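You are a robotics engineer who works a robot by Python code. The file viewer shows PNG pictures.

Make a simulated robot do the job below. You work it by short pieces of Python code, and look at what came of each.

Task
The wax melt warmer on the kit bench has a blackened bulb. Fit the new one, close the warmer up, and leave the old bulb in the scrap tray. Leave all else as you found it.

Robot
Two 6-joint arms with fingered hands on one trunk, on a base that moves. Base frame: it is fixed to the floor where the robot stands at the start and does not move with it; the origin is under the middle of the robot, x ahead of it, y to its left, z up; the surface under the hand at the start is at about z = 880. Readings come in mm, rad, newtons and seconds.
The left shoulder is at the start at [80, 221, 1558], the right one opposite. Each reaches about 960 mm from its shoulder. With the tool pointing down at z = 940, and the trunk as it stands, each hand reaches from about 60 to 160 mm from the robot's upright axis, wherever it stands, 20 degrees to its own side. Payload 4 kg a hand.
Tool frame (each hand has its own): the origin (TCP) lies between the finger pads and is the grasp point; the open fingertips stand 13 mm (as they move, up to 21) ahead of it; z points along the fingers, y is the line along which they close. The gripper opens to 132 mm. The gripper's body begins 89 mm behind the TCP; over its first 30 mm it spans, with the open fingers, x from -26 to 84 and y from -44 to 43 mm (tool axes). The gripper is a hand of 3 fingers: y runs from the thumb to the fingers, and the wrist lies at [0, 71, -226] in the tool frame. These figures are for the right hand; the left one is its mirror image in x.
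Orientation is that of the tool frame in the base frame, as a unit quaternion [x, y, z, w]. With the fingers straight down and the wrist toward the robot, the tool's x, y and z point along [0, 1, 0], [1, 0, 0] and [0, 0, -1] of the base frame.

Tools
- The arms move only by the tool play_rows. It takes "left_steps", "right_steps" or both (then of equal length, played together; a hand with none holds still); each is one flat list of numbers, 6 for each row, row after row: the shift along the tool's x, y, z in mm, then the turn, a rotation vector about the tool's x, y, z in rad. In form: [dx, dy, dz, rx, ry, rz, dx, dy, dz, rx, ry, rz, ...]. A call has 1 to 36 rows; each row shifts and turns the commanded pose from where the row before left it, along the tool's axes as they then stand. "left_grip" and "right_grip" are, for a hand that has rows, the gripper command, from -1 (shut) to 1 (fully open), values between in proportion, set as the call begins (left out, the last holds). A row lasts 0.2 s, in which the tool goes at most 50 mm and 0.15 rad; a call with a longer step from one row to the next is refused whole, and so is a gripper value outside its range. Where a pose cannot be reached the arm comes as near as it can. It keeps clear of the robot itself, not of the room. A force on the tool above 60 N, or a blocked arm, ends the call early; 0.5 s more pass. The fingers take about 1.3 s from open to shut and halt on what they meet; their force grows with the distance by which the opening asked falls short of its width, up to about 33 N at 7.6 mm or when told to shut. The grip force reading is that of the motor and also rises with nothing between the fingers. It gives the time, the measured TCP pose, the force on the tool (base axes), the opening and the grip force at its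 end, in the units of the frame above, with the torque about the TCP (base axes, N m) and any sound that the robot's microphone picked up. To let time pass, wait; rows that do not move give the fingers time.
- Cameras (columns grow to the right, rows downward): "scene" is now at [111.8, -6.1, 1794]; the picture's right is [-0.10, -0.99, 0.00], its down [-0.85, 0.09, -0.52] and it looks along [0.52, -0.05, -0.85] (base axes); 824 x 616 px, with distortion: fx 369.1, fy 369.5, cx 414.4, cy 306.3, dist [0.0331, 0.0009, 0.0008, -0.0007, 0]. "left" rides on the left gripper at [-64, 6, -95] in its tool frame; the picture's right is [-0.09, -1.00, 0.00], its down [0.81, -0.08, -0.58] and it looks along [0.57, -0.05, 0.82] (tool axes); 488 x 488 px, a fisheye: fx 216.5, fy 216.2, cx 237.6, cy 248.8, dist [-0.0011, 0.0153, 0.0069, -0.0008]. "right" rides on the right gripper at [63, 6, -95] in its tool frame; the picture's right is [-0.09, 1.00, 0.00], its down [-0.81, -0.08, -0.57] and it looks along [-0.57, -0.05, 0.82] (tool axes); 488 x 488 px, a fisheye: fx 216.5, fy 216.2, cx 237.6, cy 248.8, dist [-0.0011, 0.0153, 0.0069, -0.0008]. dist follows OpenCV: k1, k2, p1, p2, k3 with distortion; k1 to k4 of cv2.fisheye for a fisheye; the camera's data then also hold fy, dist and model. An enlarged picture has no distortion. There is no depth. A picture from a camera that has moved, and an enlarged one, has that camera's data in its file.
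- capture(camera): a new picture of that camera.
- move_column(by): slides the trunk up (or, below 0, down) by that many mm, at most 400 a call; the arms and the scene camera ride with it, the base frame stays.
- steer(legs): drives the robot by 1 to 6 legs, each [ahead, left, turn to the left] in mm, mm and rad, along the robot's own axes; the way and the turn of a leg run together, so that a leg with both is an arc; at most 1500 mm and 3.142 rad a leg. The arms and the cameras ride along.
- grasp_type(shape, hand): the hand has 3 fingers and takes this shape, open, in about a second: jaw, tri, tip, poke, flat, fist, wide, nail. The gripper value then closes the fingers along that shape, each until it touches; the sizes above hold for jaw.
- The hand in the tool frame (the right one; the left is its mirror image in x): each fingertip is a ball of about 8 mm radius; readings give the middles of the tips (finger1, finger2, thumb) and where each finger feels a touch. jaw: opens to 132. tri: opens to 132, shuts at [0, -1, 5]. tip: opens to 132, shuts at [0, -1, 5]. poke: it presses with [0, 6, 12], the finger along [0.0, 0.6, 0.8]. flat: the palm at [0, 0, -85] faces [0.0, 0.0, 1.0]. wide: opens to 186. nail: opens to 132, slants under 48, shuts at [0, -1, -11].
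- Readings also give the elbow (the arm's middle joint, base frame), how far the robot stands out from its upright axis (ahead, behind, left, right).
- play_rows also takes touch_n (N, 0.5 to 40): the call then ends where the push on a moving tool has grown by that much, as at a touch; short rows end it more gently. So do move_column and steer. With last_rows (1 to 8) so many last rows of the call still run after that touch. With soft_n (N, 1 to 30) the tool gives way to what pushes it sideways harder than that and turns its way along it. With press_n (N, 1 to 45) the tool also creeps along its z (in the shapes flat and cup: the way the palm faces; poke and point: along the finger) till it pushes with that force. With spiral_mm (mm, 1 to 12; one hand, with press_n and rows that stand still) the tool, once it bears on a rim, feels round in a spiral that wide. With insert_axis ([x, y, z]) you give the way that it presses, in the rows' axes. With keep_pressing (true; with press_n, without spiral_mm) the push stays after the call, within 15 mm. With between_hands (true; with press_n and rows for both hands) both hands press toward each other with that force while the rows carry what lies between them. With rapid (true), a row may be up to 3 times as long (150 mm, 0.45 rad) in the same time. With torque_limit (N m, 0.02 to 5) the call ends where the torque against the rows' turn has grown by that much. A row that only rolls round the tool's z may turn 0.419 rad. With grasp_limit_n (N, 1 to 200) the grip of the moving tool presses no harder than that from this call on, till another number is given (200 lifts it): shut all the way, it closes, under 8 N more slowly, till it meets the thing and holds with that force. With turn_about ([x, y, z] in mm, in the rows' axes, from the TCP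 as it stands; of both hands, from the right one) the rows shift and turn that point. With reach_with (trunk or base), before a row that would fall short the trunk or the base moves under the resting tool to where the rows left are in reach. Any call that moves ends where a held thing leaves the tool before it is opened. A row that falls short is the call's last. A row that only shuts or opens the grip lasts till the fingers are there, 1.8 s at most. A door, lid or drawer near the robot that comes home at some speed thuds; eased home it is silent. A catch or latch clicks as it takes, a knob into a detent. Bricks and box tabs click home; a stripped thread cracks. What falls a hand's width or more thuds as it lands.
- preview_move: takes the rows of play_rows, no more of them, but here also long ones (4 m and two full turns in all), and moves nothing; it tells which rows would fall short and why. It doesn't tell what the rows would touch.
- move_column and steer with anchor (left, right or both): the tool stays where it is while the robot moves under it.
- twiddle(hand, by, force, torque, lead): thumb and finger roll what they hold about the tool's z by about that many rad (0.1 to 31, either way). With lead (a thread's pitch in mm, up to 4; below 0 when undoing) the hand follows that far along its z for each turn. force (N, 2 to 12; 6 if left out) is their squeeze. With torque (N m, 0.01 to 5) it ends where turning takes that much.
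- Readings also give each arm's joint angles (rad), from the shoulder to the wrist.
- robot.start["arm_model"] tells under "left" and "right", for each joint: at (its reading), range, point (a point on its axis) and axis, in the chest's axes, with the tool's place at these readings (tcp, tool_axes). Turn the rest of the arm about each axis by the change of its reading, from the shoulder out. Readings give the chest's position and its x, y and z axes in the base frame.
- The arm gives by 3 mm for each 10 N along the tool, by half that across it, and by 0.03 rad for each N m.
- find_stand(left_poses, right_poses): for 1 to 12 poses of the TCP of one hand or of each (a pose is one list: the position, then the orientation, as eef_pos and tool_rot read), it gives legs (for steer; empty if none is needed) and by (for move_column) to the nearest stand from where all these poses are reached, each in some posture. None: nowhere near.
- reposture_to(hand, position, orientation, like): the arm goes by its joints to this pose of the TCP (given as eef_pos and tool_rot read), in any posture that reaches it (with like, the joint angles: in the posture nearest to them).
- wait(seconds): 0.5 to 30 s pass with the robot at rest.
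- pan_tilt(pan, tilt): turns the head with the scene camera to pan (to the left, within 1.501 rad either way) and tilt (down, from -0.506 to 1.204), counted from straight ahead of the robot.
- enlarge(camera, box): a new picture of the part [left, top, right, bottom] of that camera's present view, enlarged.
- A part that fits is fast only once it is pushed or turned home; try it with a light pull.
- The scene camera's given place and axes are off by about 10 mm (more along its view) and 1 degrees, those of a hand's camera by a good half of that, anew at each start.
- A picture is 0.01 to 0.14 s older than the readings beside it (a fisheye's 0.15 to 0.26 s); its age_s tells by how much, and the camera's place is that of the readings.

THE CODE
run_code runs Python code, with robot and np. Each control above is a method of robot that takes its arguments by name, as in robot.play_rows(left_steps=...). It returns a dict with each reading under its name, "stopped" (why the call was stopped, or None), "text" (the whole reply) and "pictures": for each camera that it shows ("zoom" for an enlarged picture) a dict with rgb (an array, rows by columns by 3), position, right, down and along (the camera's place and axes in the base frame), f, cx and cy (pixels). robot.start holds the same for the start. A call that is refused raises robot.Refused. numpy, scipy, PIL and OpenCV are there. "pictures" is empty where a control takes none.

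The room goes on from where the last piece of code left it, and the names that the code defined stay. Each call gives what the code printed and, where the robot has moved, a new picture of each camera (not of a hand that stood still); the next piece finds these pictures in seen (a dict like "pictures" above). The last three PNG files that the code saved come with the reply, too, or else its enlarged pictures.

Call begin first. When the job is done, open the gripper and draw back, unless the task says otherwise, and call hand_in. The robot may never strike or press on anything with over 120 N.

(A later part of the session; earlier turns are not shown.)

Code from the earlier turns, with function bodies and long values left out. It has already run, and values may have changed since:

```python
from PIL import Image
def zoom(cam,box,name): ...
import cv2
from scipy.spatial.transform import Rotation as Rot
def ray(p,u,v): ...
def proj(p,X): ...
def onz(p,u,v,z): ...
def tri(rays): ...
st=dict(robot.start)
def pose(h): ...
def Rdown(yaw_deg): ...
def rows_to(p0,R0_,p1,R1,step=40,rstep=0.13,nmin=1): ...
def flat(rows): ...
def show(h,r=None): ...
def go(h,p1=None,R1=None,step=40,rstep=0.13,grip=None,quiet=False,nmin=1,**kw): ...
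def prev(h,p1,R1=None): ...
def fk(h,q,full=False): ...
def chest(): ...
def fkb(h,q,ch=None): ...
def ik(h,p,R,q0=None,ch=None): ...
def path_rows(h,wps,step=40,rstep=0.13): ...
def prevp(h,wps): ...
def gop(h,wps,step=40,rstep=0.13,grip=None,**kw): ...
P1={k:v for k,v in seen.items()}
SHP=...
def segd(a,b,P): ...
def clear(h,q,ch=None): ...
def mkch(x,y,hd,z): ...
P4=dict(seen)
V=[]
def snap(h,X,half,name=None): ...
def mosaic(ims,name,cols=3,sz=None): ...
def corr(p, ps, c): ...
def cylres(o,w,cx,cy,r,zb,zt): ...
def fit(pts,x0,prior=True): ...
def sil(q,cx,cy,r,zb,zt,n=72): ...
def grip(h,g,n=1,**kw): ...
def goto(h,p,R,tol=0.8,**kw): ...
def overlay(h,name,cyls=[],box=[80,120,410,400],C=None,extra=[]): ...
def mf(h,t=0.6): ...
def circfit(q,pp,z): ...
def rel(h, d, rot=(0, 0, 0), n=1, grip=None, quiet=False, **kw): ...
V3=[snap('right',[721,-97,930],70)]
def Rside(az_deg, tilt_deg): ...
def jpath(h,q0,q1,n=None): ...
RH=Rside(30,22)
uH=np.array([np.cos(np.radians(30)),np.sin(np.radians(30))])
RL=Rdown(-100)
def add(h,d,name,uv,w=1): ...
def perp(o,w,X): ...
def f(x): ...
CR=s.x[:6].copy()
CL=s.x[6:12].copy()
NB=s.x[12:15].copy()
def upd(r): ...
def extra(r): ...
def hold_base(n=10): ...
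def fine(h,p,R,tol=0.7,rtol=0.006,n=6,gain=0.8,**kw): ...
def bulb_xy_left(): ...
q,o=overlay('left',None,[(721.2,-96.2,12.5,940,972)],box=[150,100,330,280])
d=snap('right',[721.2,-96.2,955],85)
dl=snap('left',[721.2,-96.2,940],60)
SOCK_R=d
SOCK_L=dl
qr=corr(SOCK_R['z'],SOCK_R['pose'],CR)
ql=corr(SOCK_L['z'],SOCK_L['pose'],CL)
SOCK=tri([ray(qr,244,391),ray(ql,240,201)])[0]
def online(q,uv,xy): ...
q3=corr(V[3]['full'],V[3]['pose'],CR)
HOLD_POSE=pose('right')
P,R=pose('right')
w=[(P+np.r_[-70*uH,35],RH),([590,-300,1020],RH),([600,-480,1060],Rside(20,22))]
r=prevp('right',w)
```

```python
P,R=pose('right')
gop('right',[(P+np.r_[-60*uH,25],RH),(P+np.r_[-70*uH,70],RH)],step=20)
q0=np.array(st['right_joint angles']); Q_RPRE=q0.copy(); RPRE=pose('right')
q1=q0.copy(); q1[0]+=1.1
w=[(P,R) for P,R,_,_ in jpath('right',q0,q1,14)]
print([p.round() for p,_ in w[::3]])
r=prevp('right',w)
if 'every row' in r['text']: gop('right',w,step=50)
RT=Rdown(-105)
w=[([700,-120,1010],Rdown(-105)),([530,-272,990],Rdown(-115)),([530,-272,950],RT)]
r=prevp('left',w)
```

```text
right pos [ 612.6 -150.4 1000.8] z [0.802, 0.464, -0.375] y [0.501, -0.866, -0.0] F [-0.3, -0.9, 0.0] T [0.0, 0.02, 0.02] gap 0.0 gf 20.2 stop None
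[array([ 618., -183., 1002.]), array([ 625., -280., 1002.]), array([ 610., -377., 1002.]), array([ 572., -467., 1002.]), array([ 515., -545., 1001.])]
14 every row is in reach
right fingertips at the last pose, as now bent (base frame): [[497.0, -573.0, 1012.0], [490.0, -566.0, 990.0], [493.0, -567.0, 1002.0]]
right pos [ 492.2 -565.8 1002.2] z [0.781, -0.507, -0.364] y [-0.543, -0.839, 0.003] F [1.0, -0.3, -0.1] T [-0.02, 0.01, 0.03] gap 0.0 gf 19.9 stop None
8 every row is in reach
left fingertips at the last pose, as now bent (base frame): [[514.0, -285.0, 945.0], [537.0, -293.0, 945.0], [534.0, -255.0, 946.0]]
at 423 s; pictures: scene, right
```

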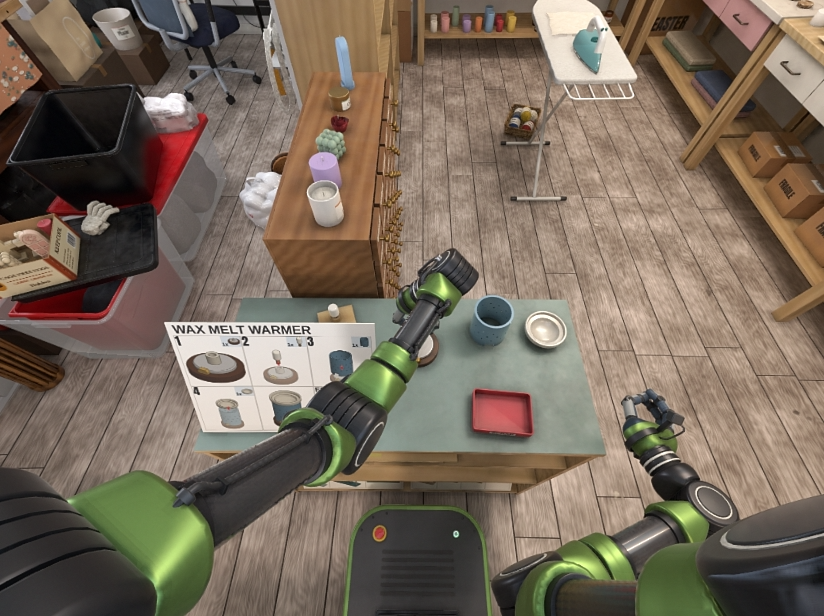

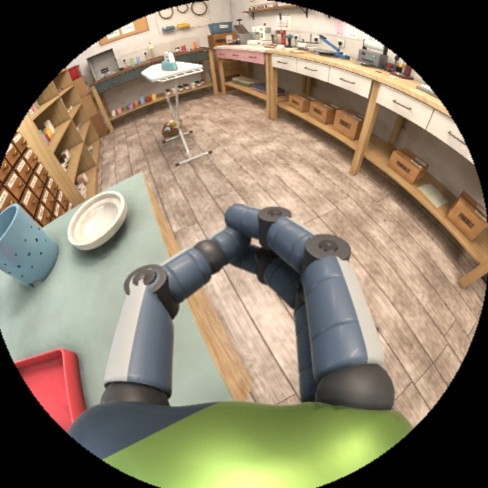

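```python
def RsideL(az,t):
    M=Rside(az,t).as_matrix(); return Rot.from_matrix(M*np.array([-1,-1,1]))
for az in (-60,-75,-90):
    RT=RsideL(az,35)
    q,e=ik('left',[532,-258,918],RT,[-0.8,0.2,0,1.0,-1.3,-1.0,0]); print(az,q,round(e,1),clear('left',q),fkb('left',q)[2][[3,5]])
RT=RsideL(-75,35)
qa,e=ik('left',[620,-190,1010],Rdown(-112)); print(qa,e)
qb,e=ik('left',[532,-258,990],RT,[-0.8,0.2,0,1.0,-1.3,-1.0,0]); print(qb,e)
for P,R,pts,q in jpath('left',qa,qb)[::2]: print(P.round(),pts[5].round(),pts[3].round(),clear('left',q))
```

```text
-60 [-0.67 -0.05  0.    1.33  1.21 -0.99  0.36] 0.0 [266. 105. 105. 149. 225.] [[ 276.57  161.12 1181.78]
 [ 500.82  -62.59 1047.42]]
-75 [-0.57  0.06  0.    1.21  1.17 -1.31  0.21] 0.0 [234.  70.  70. 125. 220.] [[ 308.25  137.77 1185.89]
 [ 552.44  -61.19 1047.42]]
-90 [-0.51  0.2   0.    1.03  1.09 -1.56  0.04] 0.0 [196.  54.  66. 116. 217.] [[ 352.78  109.05 1198.2 ]
 [ 602.67  -73.2  1047.42]]
[-0.8   0.45  0.    1.22 -0.65 -1.99 -1.21] 3.375033204305397e-13
[-0.57 -0.01  0.    1.5   1.12 -1.4   0.42] 3.749430150691356e-13
[ 614. -199.  996.] [ 594. -245. 1227.] [ 381.   25. 1233.] [214. 202. 200. 181. 179.]
[ 600. -217.  975.] [ 594. -223. 1211.] [ 374.   41. 1224.] [209. 188. 188. 185. 190.]
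[ 587. -234.  962.] [ 592. -201. 1196.] [ 366.   57. 1215.] [207. 175. 178. 178. 204.]
[ 574. -249.  956.] [ 589. -179. 1181.] [ 357.   73. 1208.] [208. 161. 170. 170. 220.]
[ 564. -260.  956.] [ 585. -157. 1168.] [ 347.   89. 1201.] [212. 148. 160. 163. 234.]
[ 556. -267.  961.] [ 580. -135. 1155.] [ 336.  104. 1195.] [218. 135. 141. 157. 244.]
[ 549. -269.  967.] [ 574. -114. 1144.] [ 324.  118. 1191.] [226. 121. 124. 152. 247.]
[ 542. -267.  976.] [ 566.  -92. 1133.] [ 311.  132. 1187.] [235. 108. 109. 147. 244.]
[ 536. -262.  985.] [ 557.  -71. 1124.] [ 297.  146. 1184.] [245.  97.  97. 143. 234.]
at 423 s; pictures: none, as the robot has not moved
```

```python
RT=RsideL(-55,35)
qb,e=ik('left',[518,-256,990],RT,[-0.8,0.2,0,1.0,1.2,-1.0,0]); print(qb,e,clear('left',qb))
w=[([700,-120,1005],Rdown(-105)),([620,-190,1005],Rdown(-115))]
qa,e=ik('left',[620,-190,1005],Rdown(-115))
for P,R,pts,q in jpath('left',qa,qb,16): w.append((np.r_[P[:2],max(P[2],990)],R))
w[-1]=(np.array([518,-256,990.]),RT)
r=prevp('left',w)
if 'every row' in r['text']:
    gop('left',w,step=25,rstep=0.08); print(st.get('left_touch'),st['left_joint angles'])
```

```text
[-0.74 -0.16  0.    1.66  1.06 -0.94  0.68] 2.978786675648698e-13 [300. 159. 159. 188. 240.]
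34 every row is in reach
left fingertips at the last pose, as now bent (base frame): [[536.0, -258.0, 997.0], [530.0, -245.0, 977.0], [504.0, -271.0, 988.0]]
left pos [ 517.4 -257.5  989.5] z [0.47, -0.673, -0.571] y [0.821, 0.571, 0.003] F [-0.3, 0.2, 1.0] T [-0.01, -0.01, 0.02] gap 18.7 gf 6.7 stop None
[[-7.0, 10.5, 5.1], [8.0, 10.8, 5.1], [-0.1, -11.7, 4.6]] [-0.749, -0.161, 0.0, 1.658, 1.056, -0.932, 0.679]
at 434 s; pictures: scene, left
```

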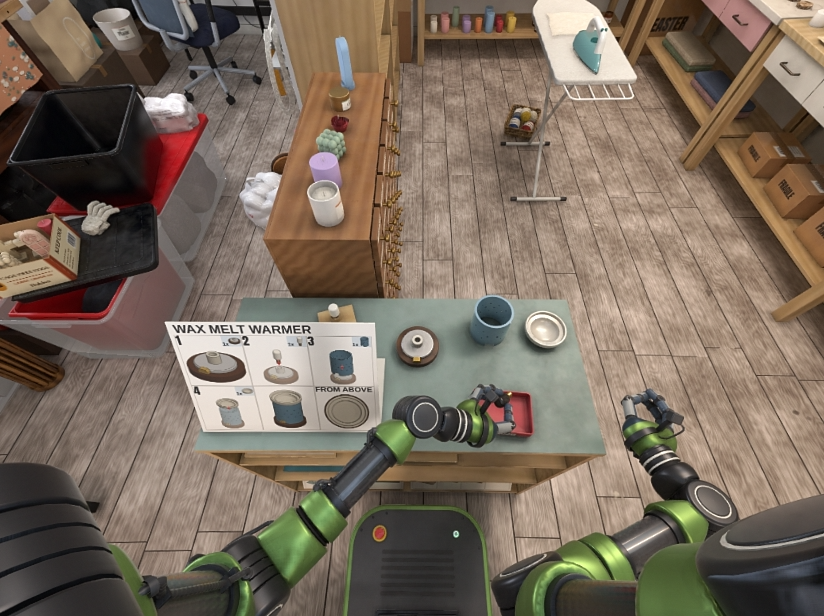

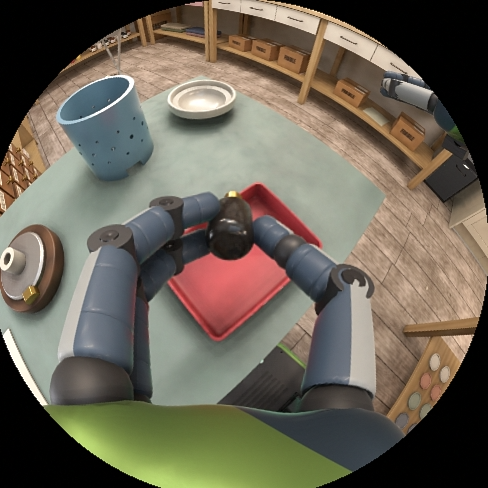

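```python
ql=corr(seen['left'],pose('left'),CL)
for uv in [(258,184),(324,246),(218,339)]: print(onz(ql,*uv,903))
go('left',[520,-254,935],RT,step=8,touch_n=2)
r=rel('left',[0,0,-24],n=20,touch_n=1.5); print(mf('left'),st.get('left_touch'))
zoom('scene',[440,360,560,460],'b.png');
```

```text
[ 552.31 -353.95  903.  ]
[ 455.32 -339.25  903.  ]
[ 484.37 -203.73  903.  ]
left pos [ 519.  -251.9  935.6] z [0.476, -0.669, -0.57] y [0.816, 0.579, 0.002] F [-0.2, -1.3, -0.1] T [0.02, -0.01, 0.02] gap 18.7 gf 5.5 stop None
left pos [ 519.8 -252.4  915.3] z [0.474, -0.669, -0.572] y [0.817, 0.577, 0.002] F [0.0, 1.0, 0.4] T [-0.01, 0.04, -0.02] gap 18.7 gf 6.6 stop stopped in row 18 (left hand): the force on the tool changed by as much as was asked; the commanded pose now lies on the row's line, as far along as the tool got
[ 0.27 -0.19  0.04] [[-7.8, 11.1, 4.6], [8.4, 11.5, 4.6], [0.1, -12.1, 3.5]]
at 441 s; pictures: scene, left, b.png
```

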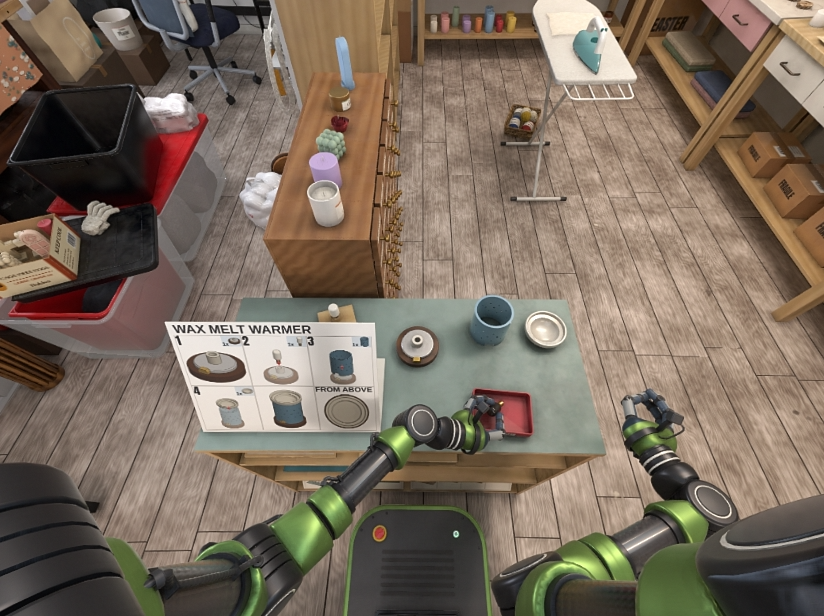

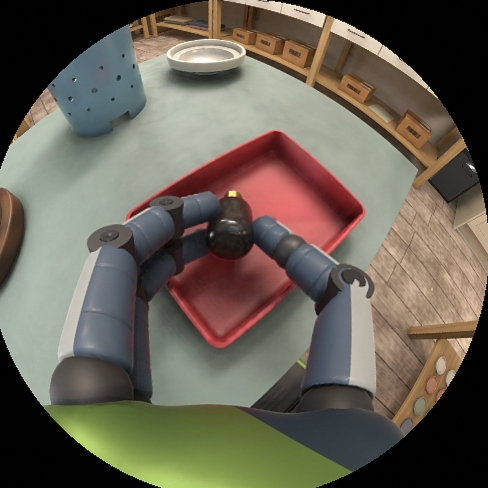

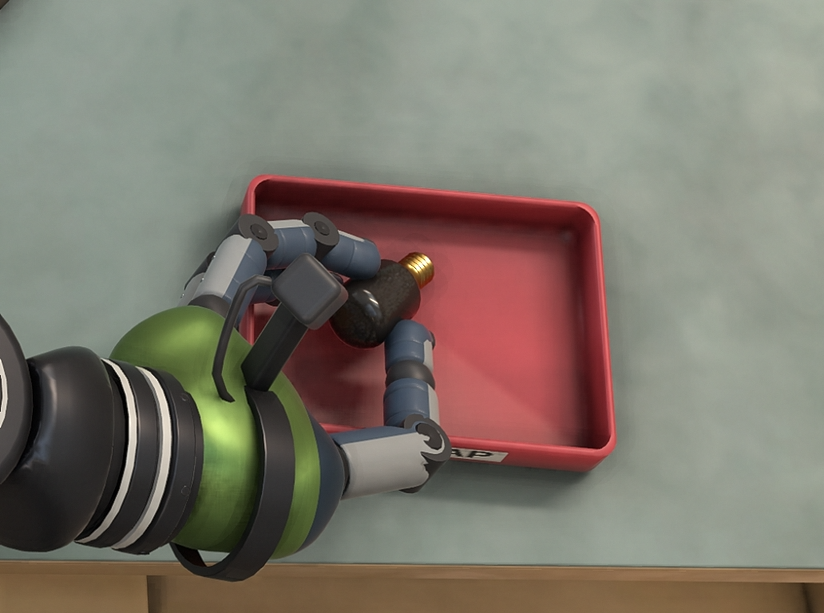

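```python
for g in (-0.66,-0.58,-0.5,-0.35):
    r=grip('left',g); print(extra(r))
robot.wait(seconds=1.5)
zoom('scene',[440,360,560,460],'a.png')
r=rel('left',[-8,12,70],n=10,touch_n=3)
robot.wait(seconds=1.0)
zoom('scene',[440,360,560,460],'b.png');
```

```text
gap 21.1 gf 0.0 tips [[-11.5, 16.8, 5.3], [11.8, 18.4, 5.3], [-0.6, -20.2, 4.1]] F [0.0, -0.1, 0.8] T [0.0, -0.04, -0.04] None ['left_touch: [-, [19.0, 38.7, -11.5], -]']
[]
gap 26.6 gf 0.1 tips [[-12.5, 19.7, 5.3], [11.4, 23.1, 4.8], [0.5, -21.3, 3.1]] F [-0.5, -0.3, 0.1] T [0.02, 0.0, -0.03] None ['left_touch: [-, [18.2, 43.2, -12.1], -]']
[]
gap 33.3 gf 0.1 tips [[-12.0, 23.4, 4.9], [12.4, 26.0, 5.0], [-0.2, -25.6, 3.5]] F [0.3, 0.0, 0.0] T [0.0, 0.01, -0.04] None []
[]
gap 42.3 gf 0.1 tips [[-12.2, 28.5, 4.6], [11.5, 28.8, 5.6], [-1.0, -29.5, 4.1]] F [0.0, -0.6, -0.5] T [0.03, 0.0, -0.01] None ['left_touch: [-, [19.8, 48.8, -11.6], -]']
[]
left pos [ 510.3 -241.1  986.9] z [0.474, -0.671, -0.57] y [0.817, 0.577, 0.001] F [-0.1, -0.7, -0.2] T [-0.01, -0.01, -0.01] gap 42.2 gf 0.1 stop None
at 451 s; pictures: scene, left, a.png, b.png
```

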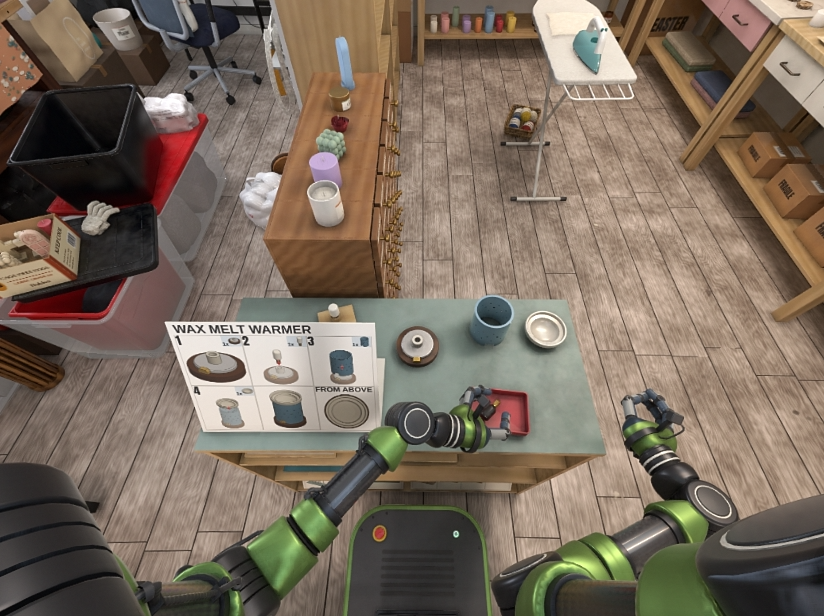

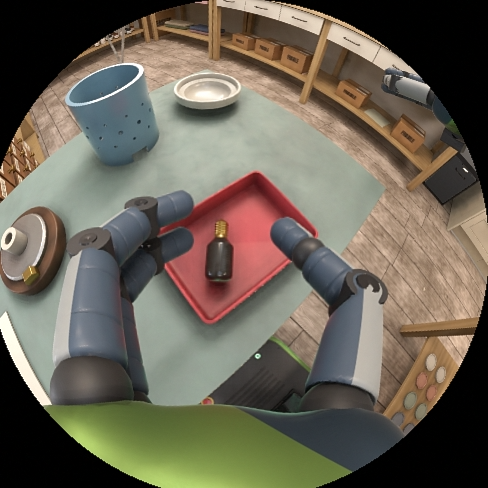

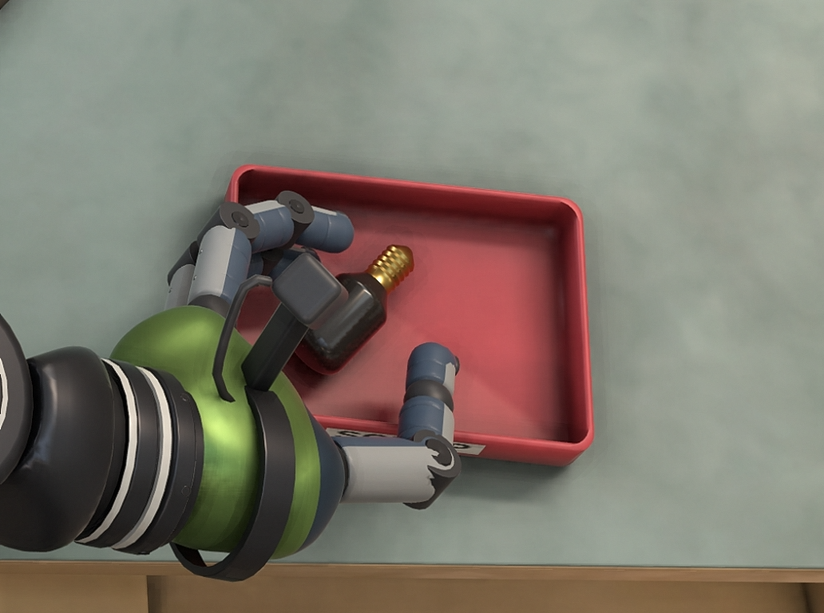

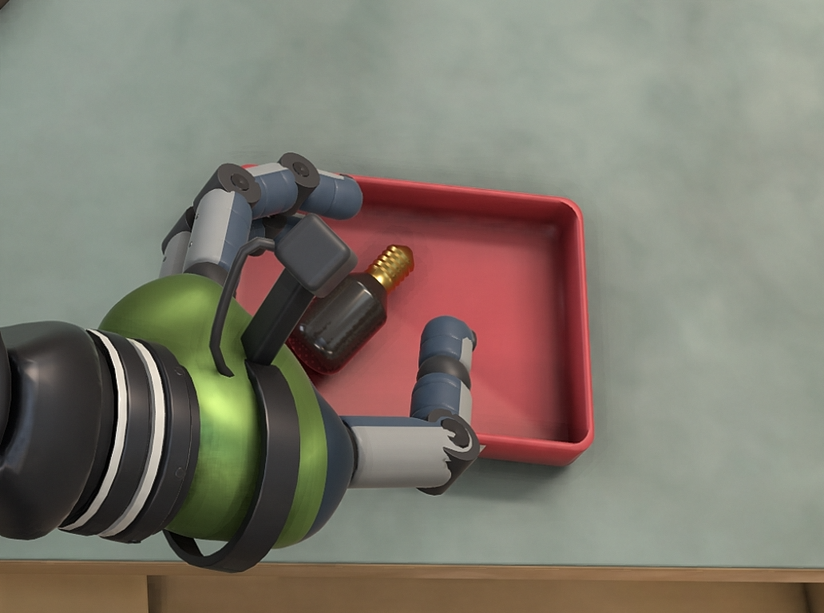

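```python
qa,e=ik('left',[620,-190,1005],Rdown(-115),[-0.8,0.45,0,1.22,-0.65,-1.99,-1.21])
w=[]
for P,R,pts,q in jpath('left',st['left_joint angles'],qa,16): w.append((np.r_[P[:2],max(P[2],990)],R))
w[-1]=(np.array([620,-190,1005.]),Rdown(-115))
w+=[([730,-110,1020],Rdown(-103)),([815,-20,1030],Rdown(-97)),([832,121,1030],Rdown(-92))]
r=prevp('left',w)
# calibrate scene camera from known points
Sn=P4['scene']
Sc=seen['scene']
kp=[(SOCK,(417.5,341)),(np.r_[NB[:2],NB[2]],(334.5,307)),(np.array([752,-295.5,984.5]),(493,311)),(np.array([726.5,-444.5,912.5]),(546.5,329.5))]
for X,uv in kp: print(X,onz(Sc,*uv,X[2])-X)
print('sheet corner',tri([ray(Sc,376.5,323.5),ray(corr(P1['right'],(np.array([601.8,-288.8,1103.8]),Rdown(120)),CR),421,372)]))
print('sheet corner L',tri([ray(Sc,165.5,322.5),ray(corr(P1['right'],(np.array([601.8,-288.8,1103.8]),Rdown(120)),CR),456,375)]))
```

```text
39 every row is in reach
left fingertips at the last pose, as now bent (base frame): [[802.0, -48.0, 1023.0], [826.0, -51.0, 1023.0], [821.0, 9.0, 1024.0]]
[720.31 -95.53 928.1 ] [ -8.89 -11.78  -0.  ]
[832.31 122.83 950.92] [ -3.48 -17.72   0.  ]
[ 752.  -295.5  984.5] [ -6.15 -12.41   0.  ]
[ 726.5 -444.5  912.5] [-13.21 -16.93   0.  ]
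sheet corner (array([ 648.46,  -14.9 , 1150.17]), [np.float64(1.5744335949577795), np.float64(1.5744335949580215)])
sheet corner L (array([ 712.23,  412.1 , 1134.94]), [np.float64(2.390546539234872), np.float64(2.3905465392349234)])
at 451 s; pictures: scene
```

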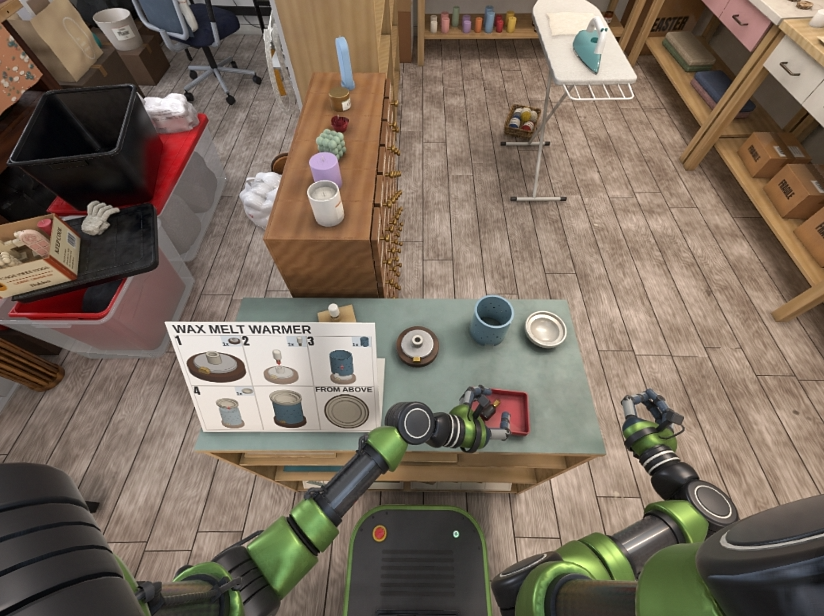

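```python
SHP=SHP+np.array([3,12,3])
gop('left',w,step=25,rstep=0.1); print(st['left_joint angles'],clear('left',st['left_joint angles']),st['chest position'])
for yaw in (-80,-85,-90):
    q,e=ik('left',[832,123,941],Rdown(yaw)); print(yaw,q,round(e,2),clear('left',q))
for p,az,t in (([640,-250,1080],45,-10),([620,-220,1080],50,-10),([600,-200,1100],50,0),([640,-180,1080],55,-5)):
    q,e=ik('right',p,Rside(az,t),Q_RPRE); print(p,az,t,q,round(e,1))
```

```text
left pos [ 833.7  119.7 1028.1] z [-0.006, -0.002, -1.0] y [-0.04, -0.999, 0.002] F [-0.2, 0.4, -0.4] T [0.01, 0.01, -0.02] gap 42.3 gf 0.1 stop None
[-0.103, 0.574, 0.0, 1.082, -0.695, -1.754, -1.491] [112.  94. 166. 155.  94.] [161.6, -32.3, 1557.9]
-80 [-0.09  0.74  0.    0.52 -0.64 -1.57 -1.08] 0.0 [100.  72. 167. 167. 139.]
-85 [-0.09  0.7   0.    0.6  -0.66 -1.55 -1.17] 0.0 [ 97.  65. 165. 165. 137.]
-90 [-0.1   0.66  0.    0.66 -0.68 -1.52 -1.25] 0.0 [ 96.  59. 162. 163. 136.]
[640, -250, 1080] 45 -10 [ 0.42  0.05  0.    1.21  1.56 -2.01 -0.4 ] 8.6
[620, -220, 1080] 50 -10 [ 0.36 -0.01  0.    1.27  1.56 -2.01 -0.39] 15.5
[600, -200, 1100] 50 0 [ 0.35 -0.11  0.    1.56  1.51 -2.01 -0.14] 7.6
[640, -180, 1080] 55 -5 [ 0.26  0.06  0.    1.25  1.52 -2.01 -0.31] 6.2
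at 462 s; pictures: scene, left
```

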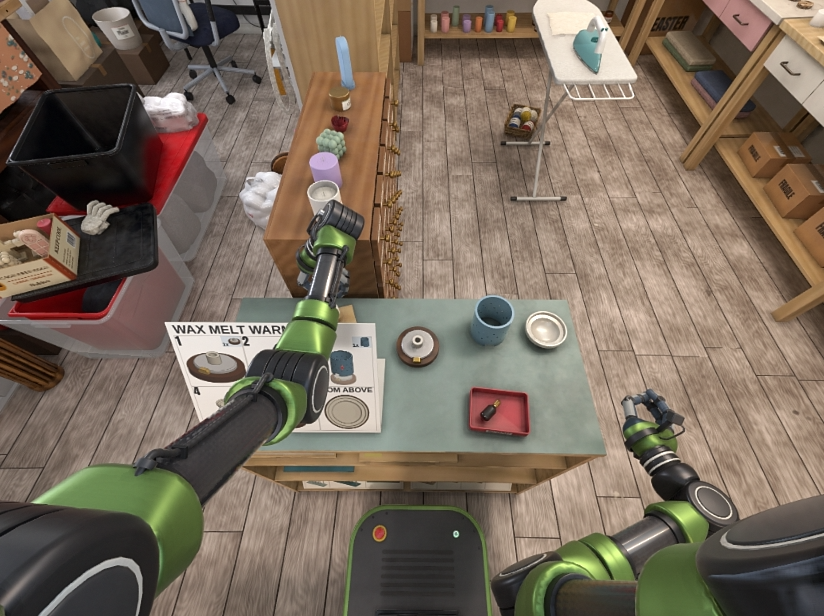

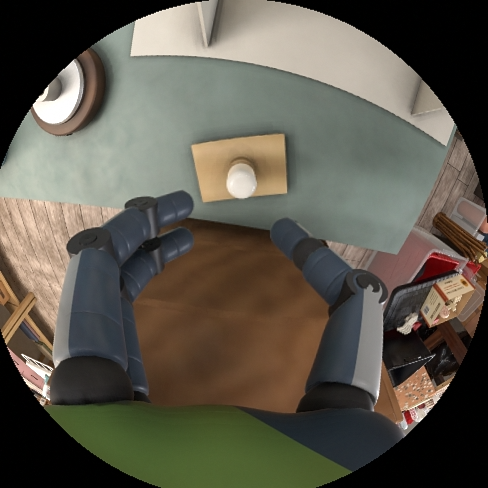

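```python
q0=np.array(st['right_joint angles']); q1=q0.copy(); q1[0]=Q_RPRE[0]
w=[(P,R) for P,R,_,_ in jpath('right',q0,q1,14)]+[([625,-190,1105],Rside(36,-12))]
r=prevp('right',w)
if 'every row' in r['text']: gop('right',w,step=40)
RN=Rdown(-82)
goto('left',np.r_[NB[:2],985]-RN.apply([0,1.8,0]),RN,step=10,touch_n=3); print(clear('left',st['left_joint angles']),st['chest position'])
mf('left')
q,o=overlay('left','a.png',[(NB[0],NB[1],12.5,NB[2]-33,NB[2]-2)],box=[150,110,330,290])
upd(robot.capture(camera='right'));
```

```text
18 every row is in reach
right fingertips at the last pose, as now bent (base frame): [[628.0, -192.0, 1117.0], [631.0, -188.0, 1094.0], [626.0, -190.0, 1105.0]]
right pos [ 624.7 -189.9 1107. ] z [0.794, 0.57, 0.209] y [0.584, -0.812, -0.002] F [-0.1, 0.1, -0.3] T [-0.04, 0.01, -0.02] gap 0.0 gf 20.1 stop None
left pos [832.1 124.7 986. ] z [-0.004, 0.004, -1.0] y [0.142, -0.99, -0.004] F [0.3, -0.3, 0.1] T [-0.01, 0.01, 0.04] gap 42.3 gf 0.0 stop None
[104.  81. 161. 159. 113.] [162.5, -34.0, 1559.9]
at 471 s; pictures: scene, right, left, a.png
```

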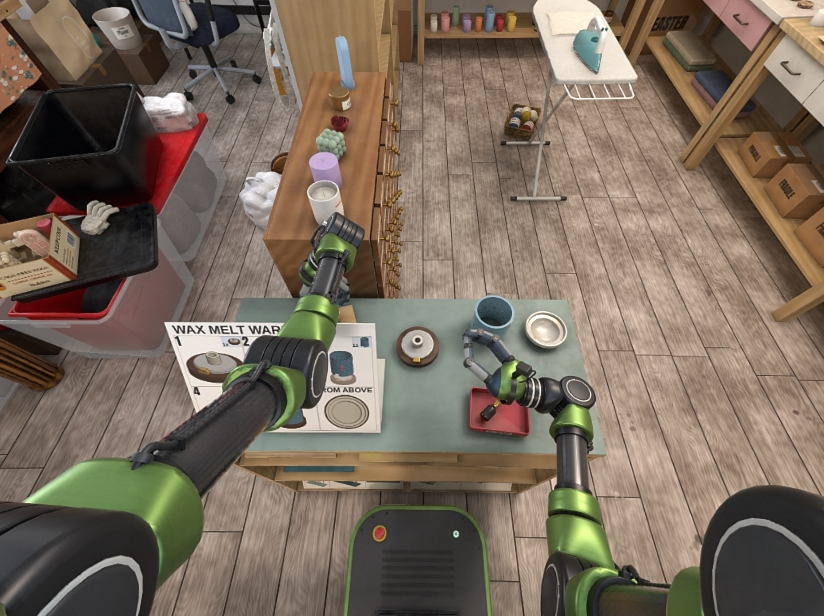

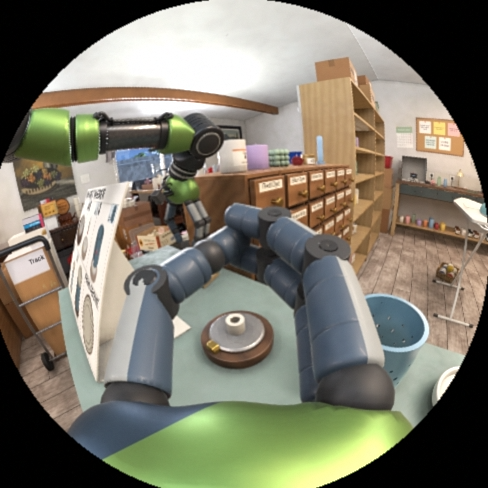

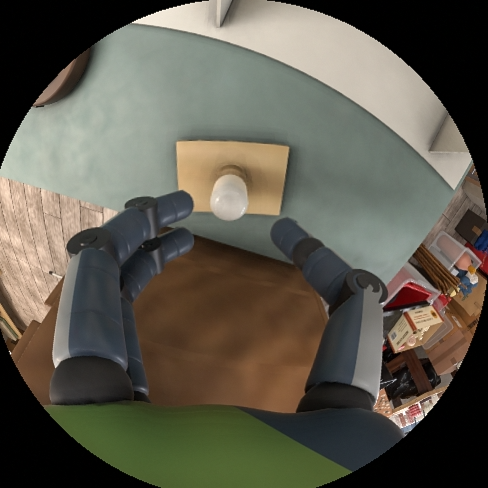

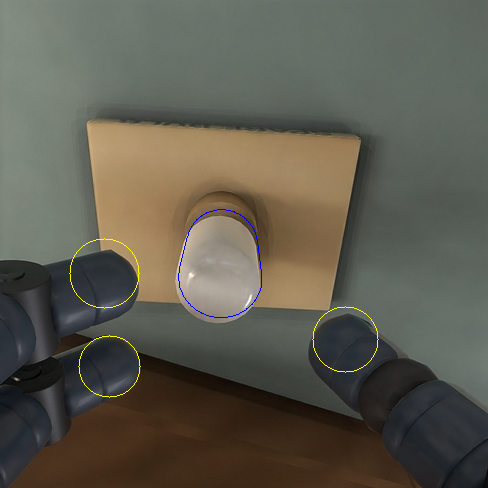

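```python
NBxy=NB[:2]+np.array([0.7,-0.2])
go('left',np.r_[NBxy,962]-RN.apply([0,1.8,0]),RN,step=6,touch_n=2)
fine('left',np.r_[NBxy,942]-RN.apply([0,1.8,0]),RN,touch_n=2); print(clear('left',st['left_joint angles']),st['chest position'])
mf('left')
q,o=overlay('left',None,[(NB[0],NB[1],12.5,NB[2]-33,NB[2]-2)],box=[150,130,330,310])
z=robot.enlarge(camera='right',box=[50,110,230,290])['pictures']['zoom']
mosaic([o,z['rgb']],'a.png',cols=2)
```

```text
left pos [833.8 127.5 962.3] z [0.0, -0.002, -1.0] y [0.14, -0.99, 0.002] F [0.1, -0.3, 0.3] T [0.0, 0.02, -0.04] gap 42.3 gf 0.2 stop None
fine 5 left pos [832.3 125.7 941. ] z [0.0, -0.002, -1.0] y [0.14, -0.99, 0.002] F [0.2, -0.2, -0.1] T [-0.02, 0.01, -0.03] gap 42.3 gf 0.1 stop None
[ 98.  66. 162. 162. 134.] [162.6, -34.0, 1559.9]
at 480 s; pictures: scene, left, a.png
```

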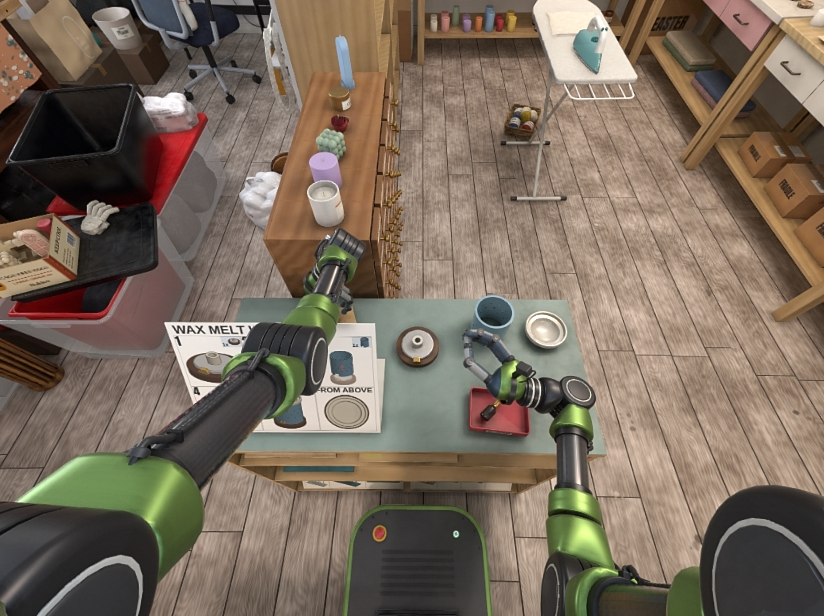

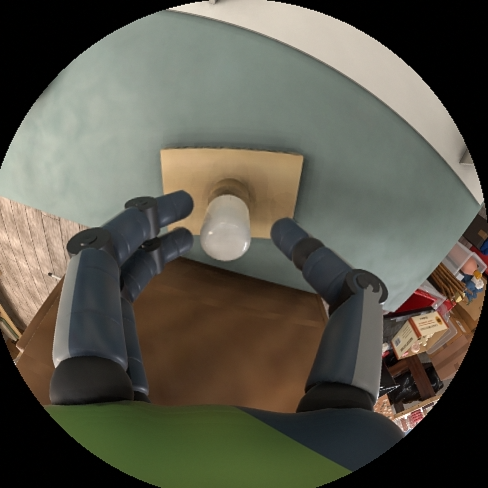

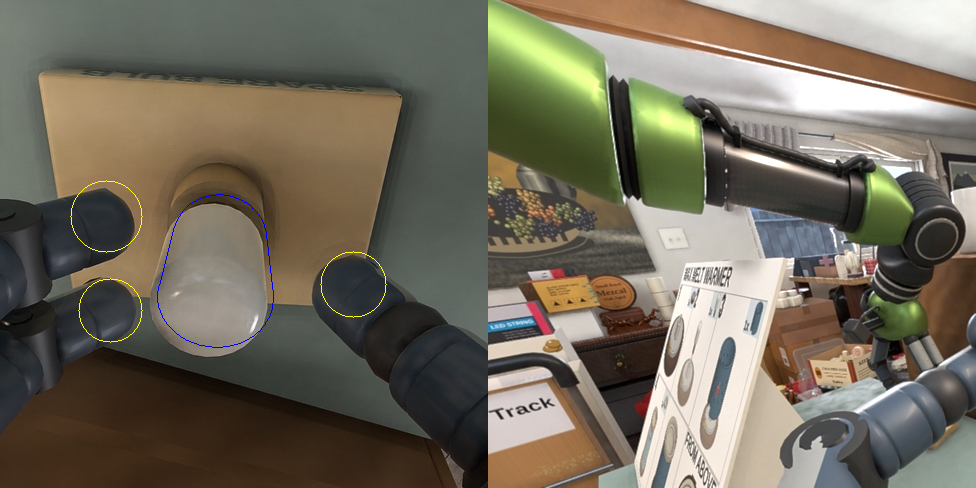

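```python
fine('left',np.array([833.2,124.2,941.5]),RN,n=4)
grip('left',-0.52); grip('left',-1,grasp_limit_n=5); print(bulb_xy_left())
grip('left',-1,grasp_limit_n=7); print(bulb_xy_left(),mf('left'))
q,o=overlay('left',None,[],box=[150,130,330,310])
rel('left',[0,0,10],n=10,touch_n=2.5); print(bulb_xy_left(),mf('left'))
q,o2=overlay('left',None,[],box=[150,130,330,310])
mosaic([o,o2],'a.png',cols=2)
```

```text
fine 2 left pos [833.2 124.3 940.9] z [0.0, -0.002, -1.0] y [0.14, -0.99, 0.002] F [0.3, -0.2, 0.0] T [0.01, 0.02, 0.0] gap 42.3 gf 0.0 stop None
gap 29.2 gf 0.1 tips [[-11.6, 20.9, 3.7], [12.7, 20.5, 4.2], [0.1, -21.1, 3.5]] F [0.0, 0.8, -0.4] T [-0.02, -0.02, 0.03] None []
gap 19.8 gf 3.8 tips [[-12.4, 18.3, 4.8], [12.0, 17.1, 4.9], [-0.2, -18.8, 4.0]] F [-0.8, 0.1, -0.5] T [0.02, 0.0, 0.01] None ['left_touch: [[-7.7, 13.3, 4.8], [7.7, 12.2, 4.3], [-1.6, -11.0, 4.0]]']
(array([-0.73,  2.35]), array([832.9 , 121.86, 936.  ]))
gap 19.0 gf 6.6 tips [[-12.3, 16.3, 4.6], [11.7, 16.3, 4.5], [-0.2, -18.8, 4.0]] F [0.4, -0.9, 0.6] T [0.01, 0.02, 0.0] None ['left_touch: [[-8.1, 12.0, 4.6], [6.5, 10.9, 5.0], [-0.8, -10.8, 4.3]]']
(array([-1.53,  1.54]), array([831.9 , 122.55, 936.1 ])) [-0.39 -0.04  0.14]
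left pos [831.4 124.8 950.7] z [0.0, -0.002, -1.0] y [0.14, -0.99, 0.002] F [-0.3, 0.2, 0.1] T [0.0, -0.07, 0.0] gap 19.1 gf 7.0 stop None
(array([-0.79,  1.93]), array([830.89, 122.77, 945.7 ])) [ 0.3  -0.6   0.09]
at 488 s; pictures: scene, left, a.png
```

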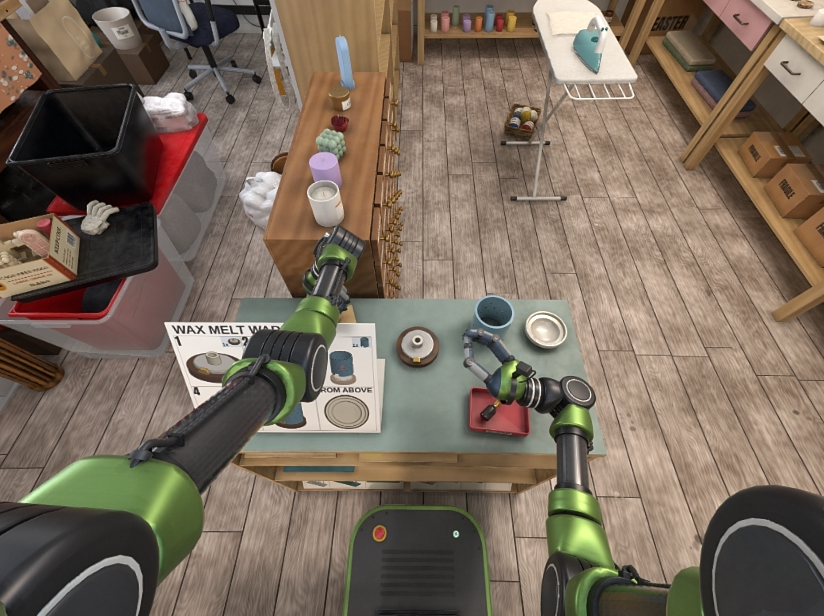

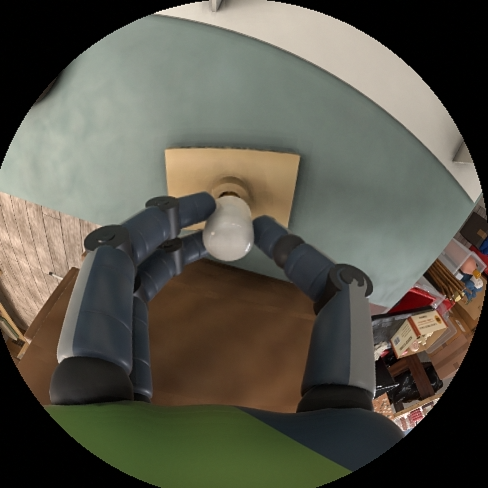

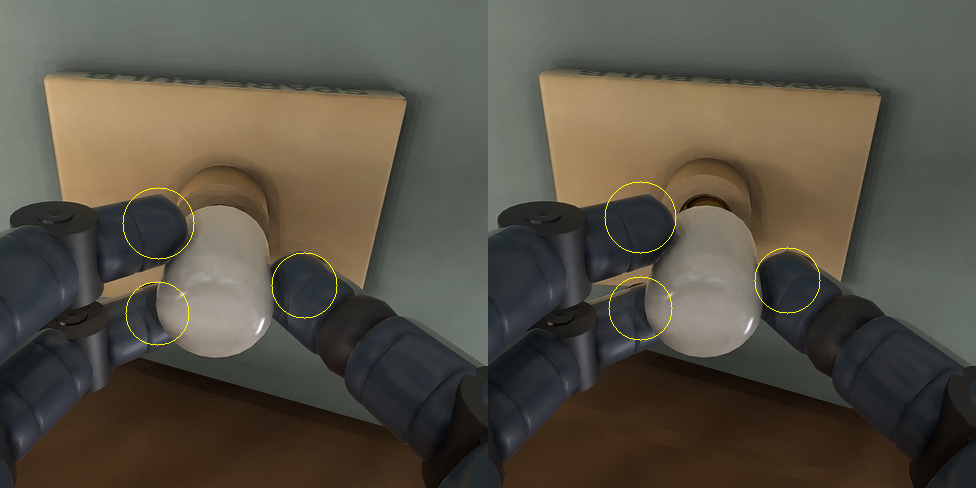

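```python
rel('left',[0,0,20],n=12,touch_n=2.5); rel('left',[0,0,35],n=7,touch_n=2.5); print(bulb_xy_left())
HP=np.r_[HOLD_POSE[0][:2]+np.array([-0.6,0.3]),935]
w=[(RPRE[0]+[0,0,10],RH),(HP+np.r_[-35*uH,25],RH)]
r=prevp('right',w)
if 'every row' in r['text']:
    gop('right',w,step=20,rstep=0.1)
    go('right',HP,RH,step=8,touch_n=3)
    fine('right',HP,RH,tol=1.0,n=4)
    rel('right',[0,0,-18],n=18,touch_n=3)
    hold_base(10)
```

```text
left pos [831.2 124.  971.5] z [0.0, -0.002, -1.0] y [0.14, -0.99, 0.002] F [-0.4, -0.3, 0.5] T [-0.01, 0.01, 0.01] gap 19.4 gf 6.7 stop None
left pos [ 831.8  125.5 1007.9] z [0.0, -0.002, -1.0] y [0.14, -0.99, 0.002] F [0.5, 0.6, 0.8] T [-0.01, -0.03, -0.02] gap 19.4 gf 6.9 stop None
(array([-0.24,  1.81]), array([ 831.81,  123.67, 1002.9 ]))
7 every row is in reach
right fingertips at the last pose, as now bent (base frame): [[651.0, -132.0, 967.0], [642.0, -135.0, 945.0], [644.0, -133.0, 957.0]]
right pos [ 641.  -133.4  956.8] z [0.803, 0.464, -0.373] y [0.501, -0.865, 0.003] F [-0.2, 0.2, -0.2] T [-0.01, 0.02, -0.01] gap 0.0 gf 20.0 stop None
right pos [ 674.1 -114.9  936. ] z [0.803, 0.464, -0.373] y [0.501, -0.865, 0.003] F [1.0, 0.1, -0.6] T [0.01, 0.01, -0.01] gap 0.0 gf 20.3 stop None
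fine 3 right pos [ 672.4 -114.8  933.8] z [0.803, 0.461, -0.377] y [0.499, -0.866, 0.003] F [0.1, 0.5, -0.2] T [0.01, -0.01, -0.01] gap 0.0 gf 20.0 stop None
right pos [ 671.9 -113.8  921.7] z [0.803, 0.461, -0.377] y [0.499, -0.866, 0.003] F [-0.3, 0.7, 0.5] T [-0.02, 0.0, 0.02] gap 0.0 gf 19.9 stop stopped in row 16 (right hand): the force on the tool changed by as much as was asked; the commanded pose now lies on the row's line, as far along as the tool got
right pos [ 672.1 -115.2  921.2] z [0.806, 0.463, -0.369] y [0.498, -0.867, 0.002] F [-0.5, 0.1, 10.5] T [0.06, -0.05, 0.0] gap 0.0 gf 19.8 stop None
[] None [ 0.08 -0.38 10.38]
at 507 s; pictures: scene, right, left
```

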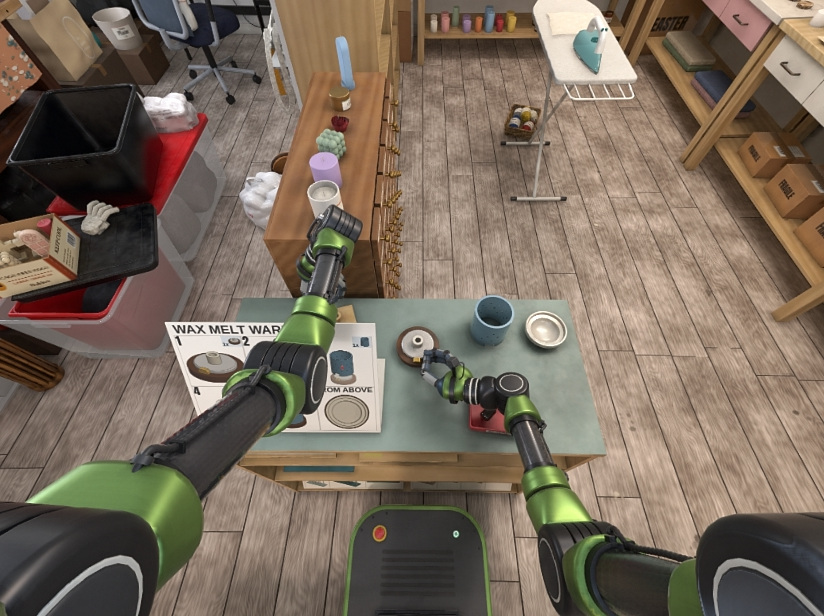

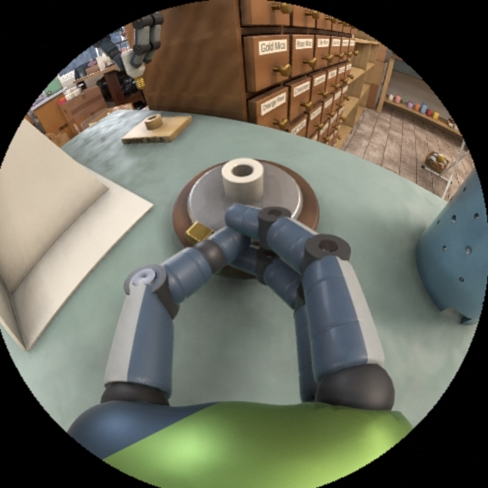

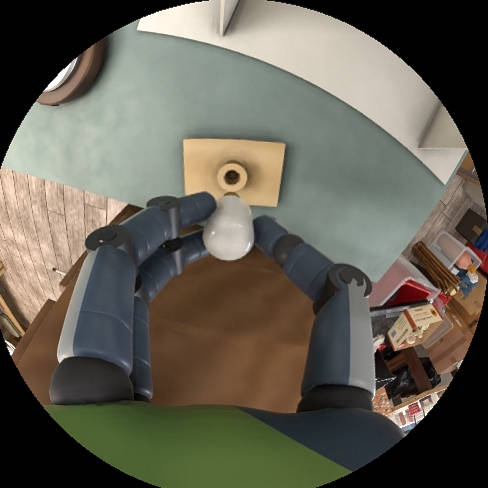

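```python
w=[([820,-20,1010],Rdown(-92)),([750,-95,1008],RL),(np.r_[SOCK[:2],1003]-RL.apply([0,1.8,0]),RL)]
r=prevp('left',w)
if 'every row' in r['text']:
    gop('left',w,step=18)
    fine('left',np.r_[SOCK[:2],992]-RL.apply([0,1.8,0]),RL,touch_n=2)
    mf('left'); print(bulb_xy_left(),st['right_mean force'])
    d=snap('right',[720.3,-95.5,955],80); dl=snap('left',[720.3,-95.5,945],60)
    mosaic([dl['z']['rgb'],d['z']['rgb']],'a.png',cols=2)
```

```text
7 every row is in reach
left fingertips at the last pose, as now bent (base frame): [[706.0, -108.0, 998.0], [730.0, -111.0, 998.0], [724.0, -76.0, 999.0]]
left pos [ 721.4  -93.2 1003.6] z [0.002, -0.0, -1.0] y [-0.173, -0.985, -0.0] F [0.2, 0.2, 1.3] T [-0.06, -0.03, -0.02] gap 17.6 gf 7.3 stop None
fine 2 left pos [720.5 -94.  992.6] z [0.002, -0.0, -1.0] y [-0.173, -0.985, -0.0] F [0.5, -0.7, -0.4] T [0.01, 0.0, 0.0] gap 17.6 gf 6.4 stop None
(array([-2.14,  1.65]), array([718.32, -95.15, 987.6 ])) [0.48, 0.47, 10.11]
at 514 s; pictures: scene, left, a.png
```

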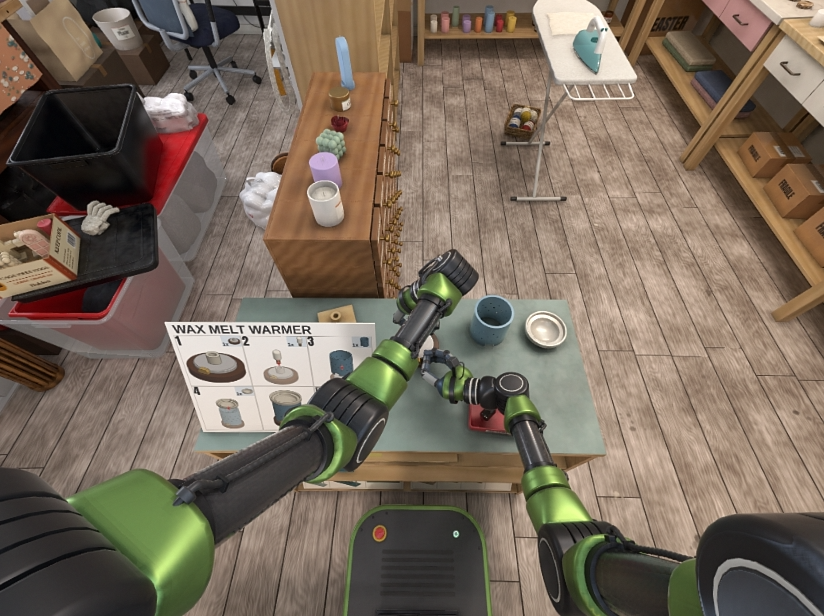

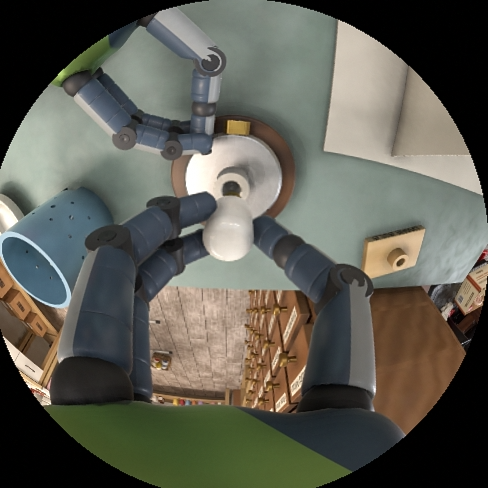

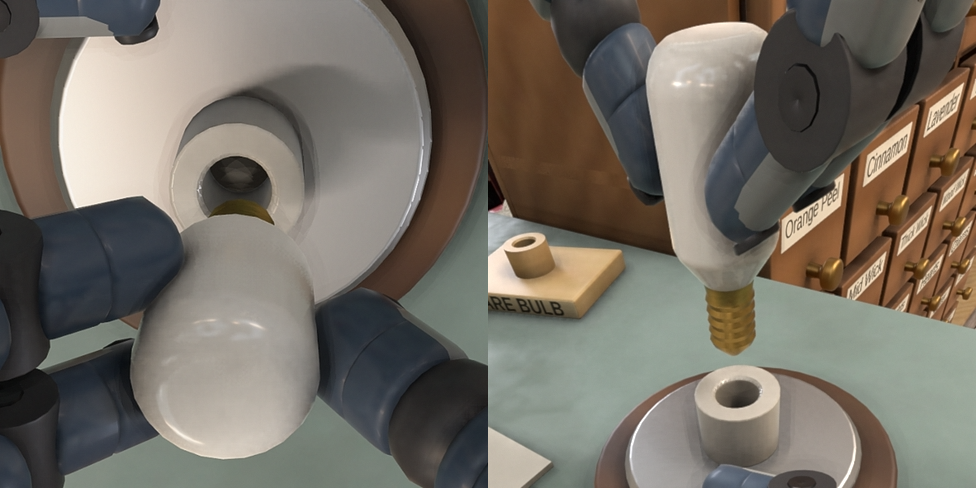

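```python
qr=corr(d['z'],d['pose'],CR); ql=corr(dl['z'],dl['pose'],CL)
SK,e=tri([ray(qr,249,393),ray(ql,236,186)]); print('socket',SK,e)
def plane(q,a,b):
    o,w1=ray(q,*a); _,w2=ray(q,*b); n=np.cross(w1,w2); n/=np.linalg.norm(n); return n,n@o
def axis2(pl,pr):
    f=lambda z: np.r_[np.linalg.solve(np.array([pl[0][:2],pr[0][:2]]),[pl[1]-pl[0][2]*z,pr[1]-pr[0][2]*z]),z]
    return f
ax=axis2(plane(ql,(242,210),(224,380)),plane(qr,(245,345),(224,70)))
for z in (940,960,1000): print(ax(z))
print('tip',online(qr,(245,354),ax(940)[:2]),'top',onz(ql,222,400,1002.5))
Image.fromarray(np.hstack([cv2.resize(dl['z']['rgb'][100:300,140:340],None,fx=3,fy=3,interpolation=cv2.INTER_CUBIC),cv2.resize(d['z']['rgb'][260:460,145:345],None,fx=3,fy=3,interpolation=cv2.INTER_CUBIC)])).save('a.png')
```

```text
socket [719.26 -95.63 928.19] [np.float64(0.2565755996031098), np.float64(0.2565755996032206)]
[721.57 -94.36 940.  ]
[720.9  -94.66 960.  ]
[ 719.58  -95.25 1000.  ]
tip [721.46 -94.18 940.29] top [ 722.62  -95.87 1002.5 ]
at 514 s; pictures: a.png
```

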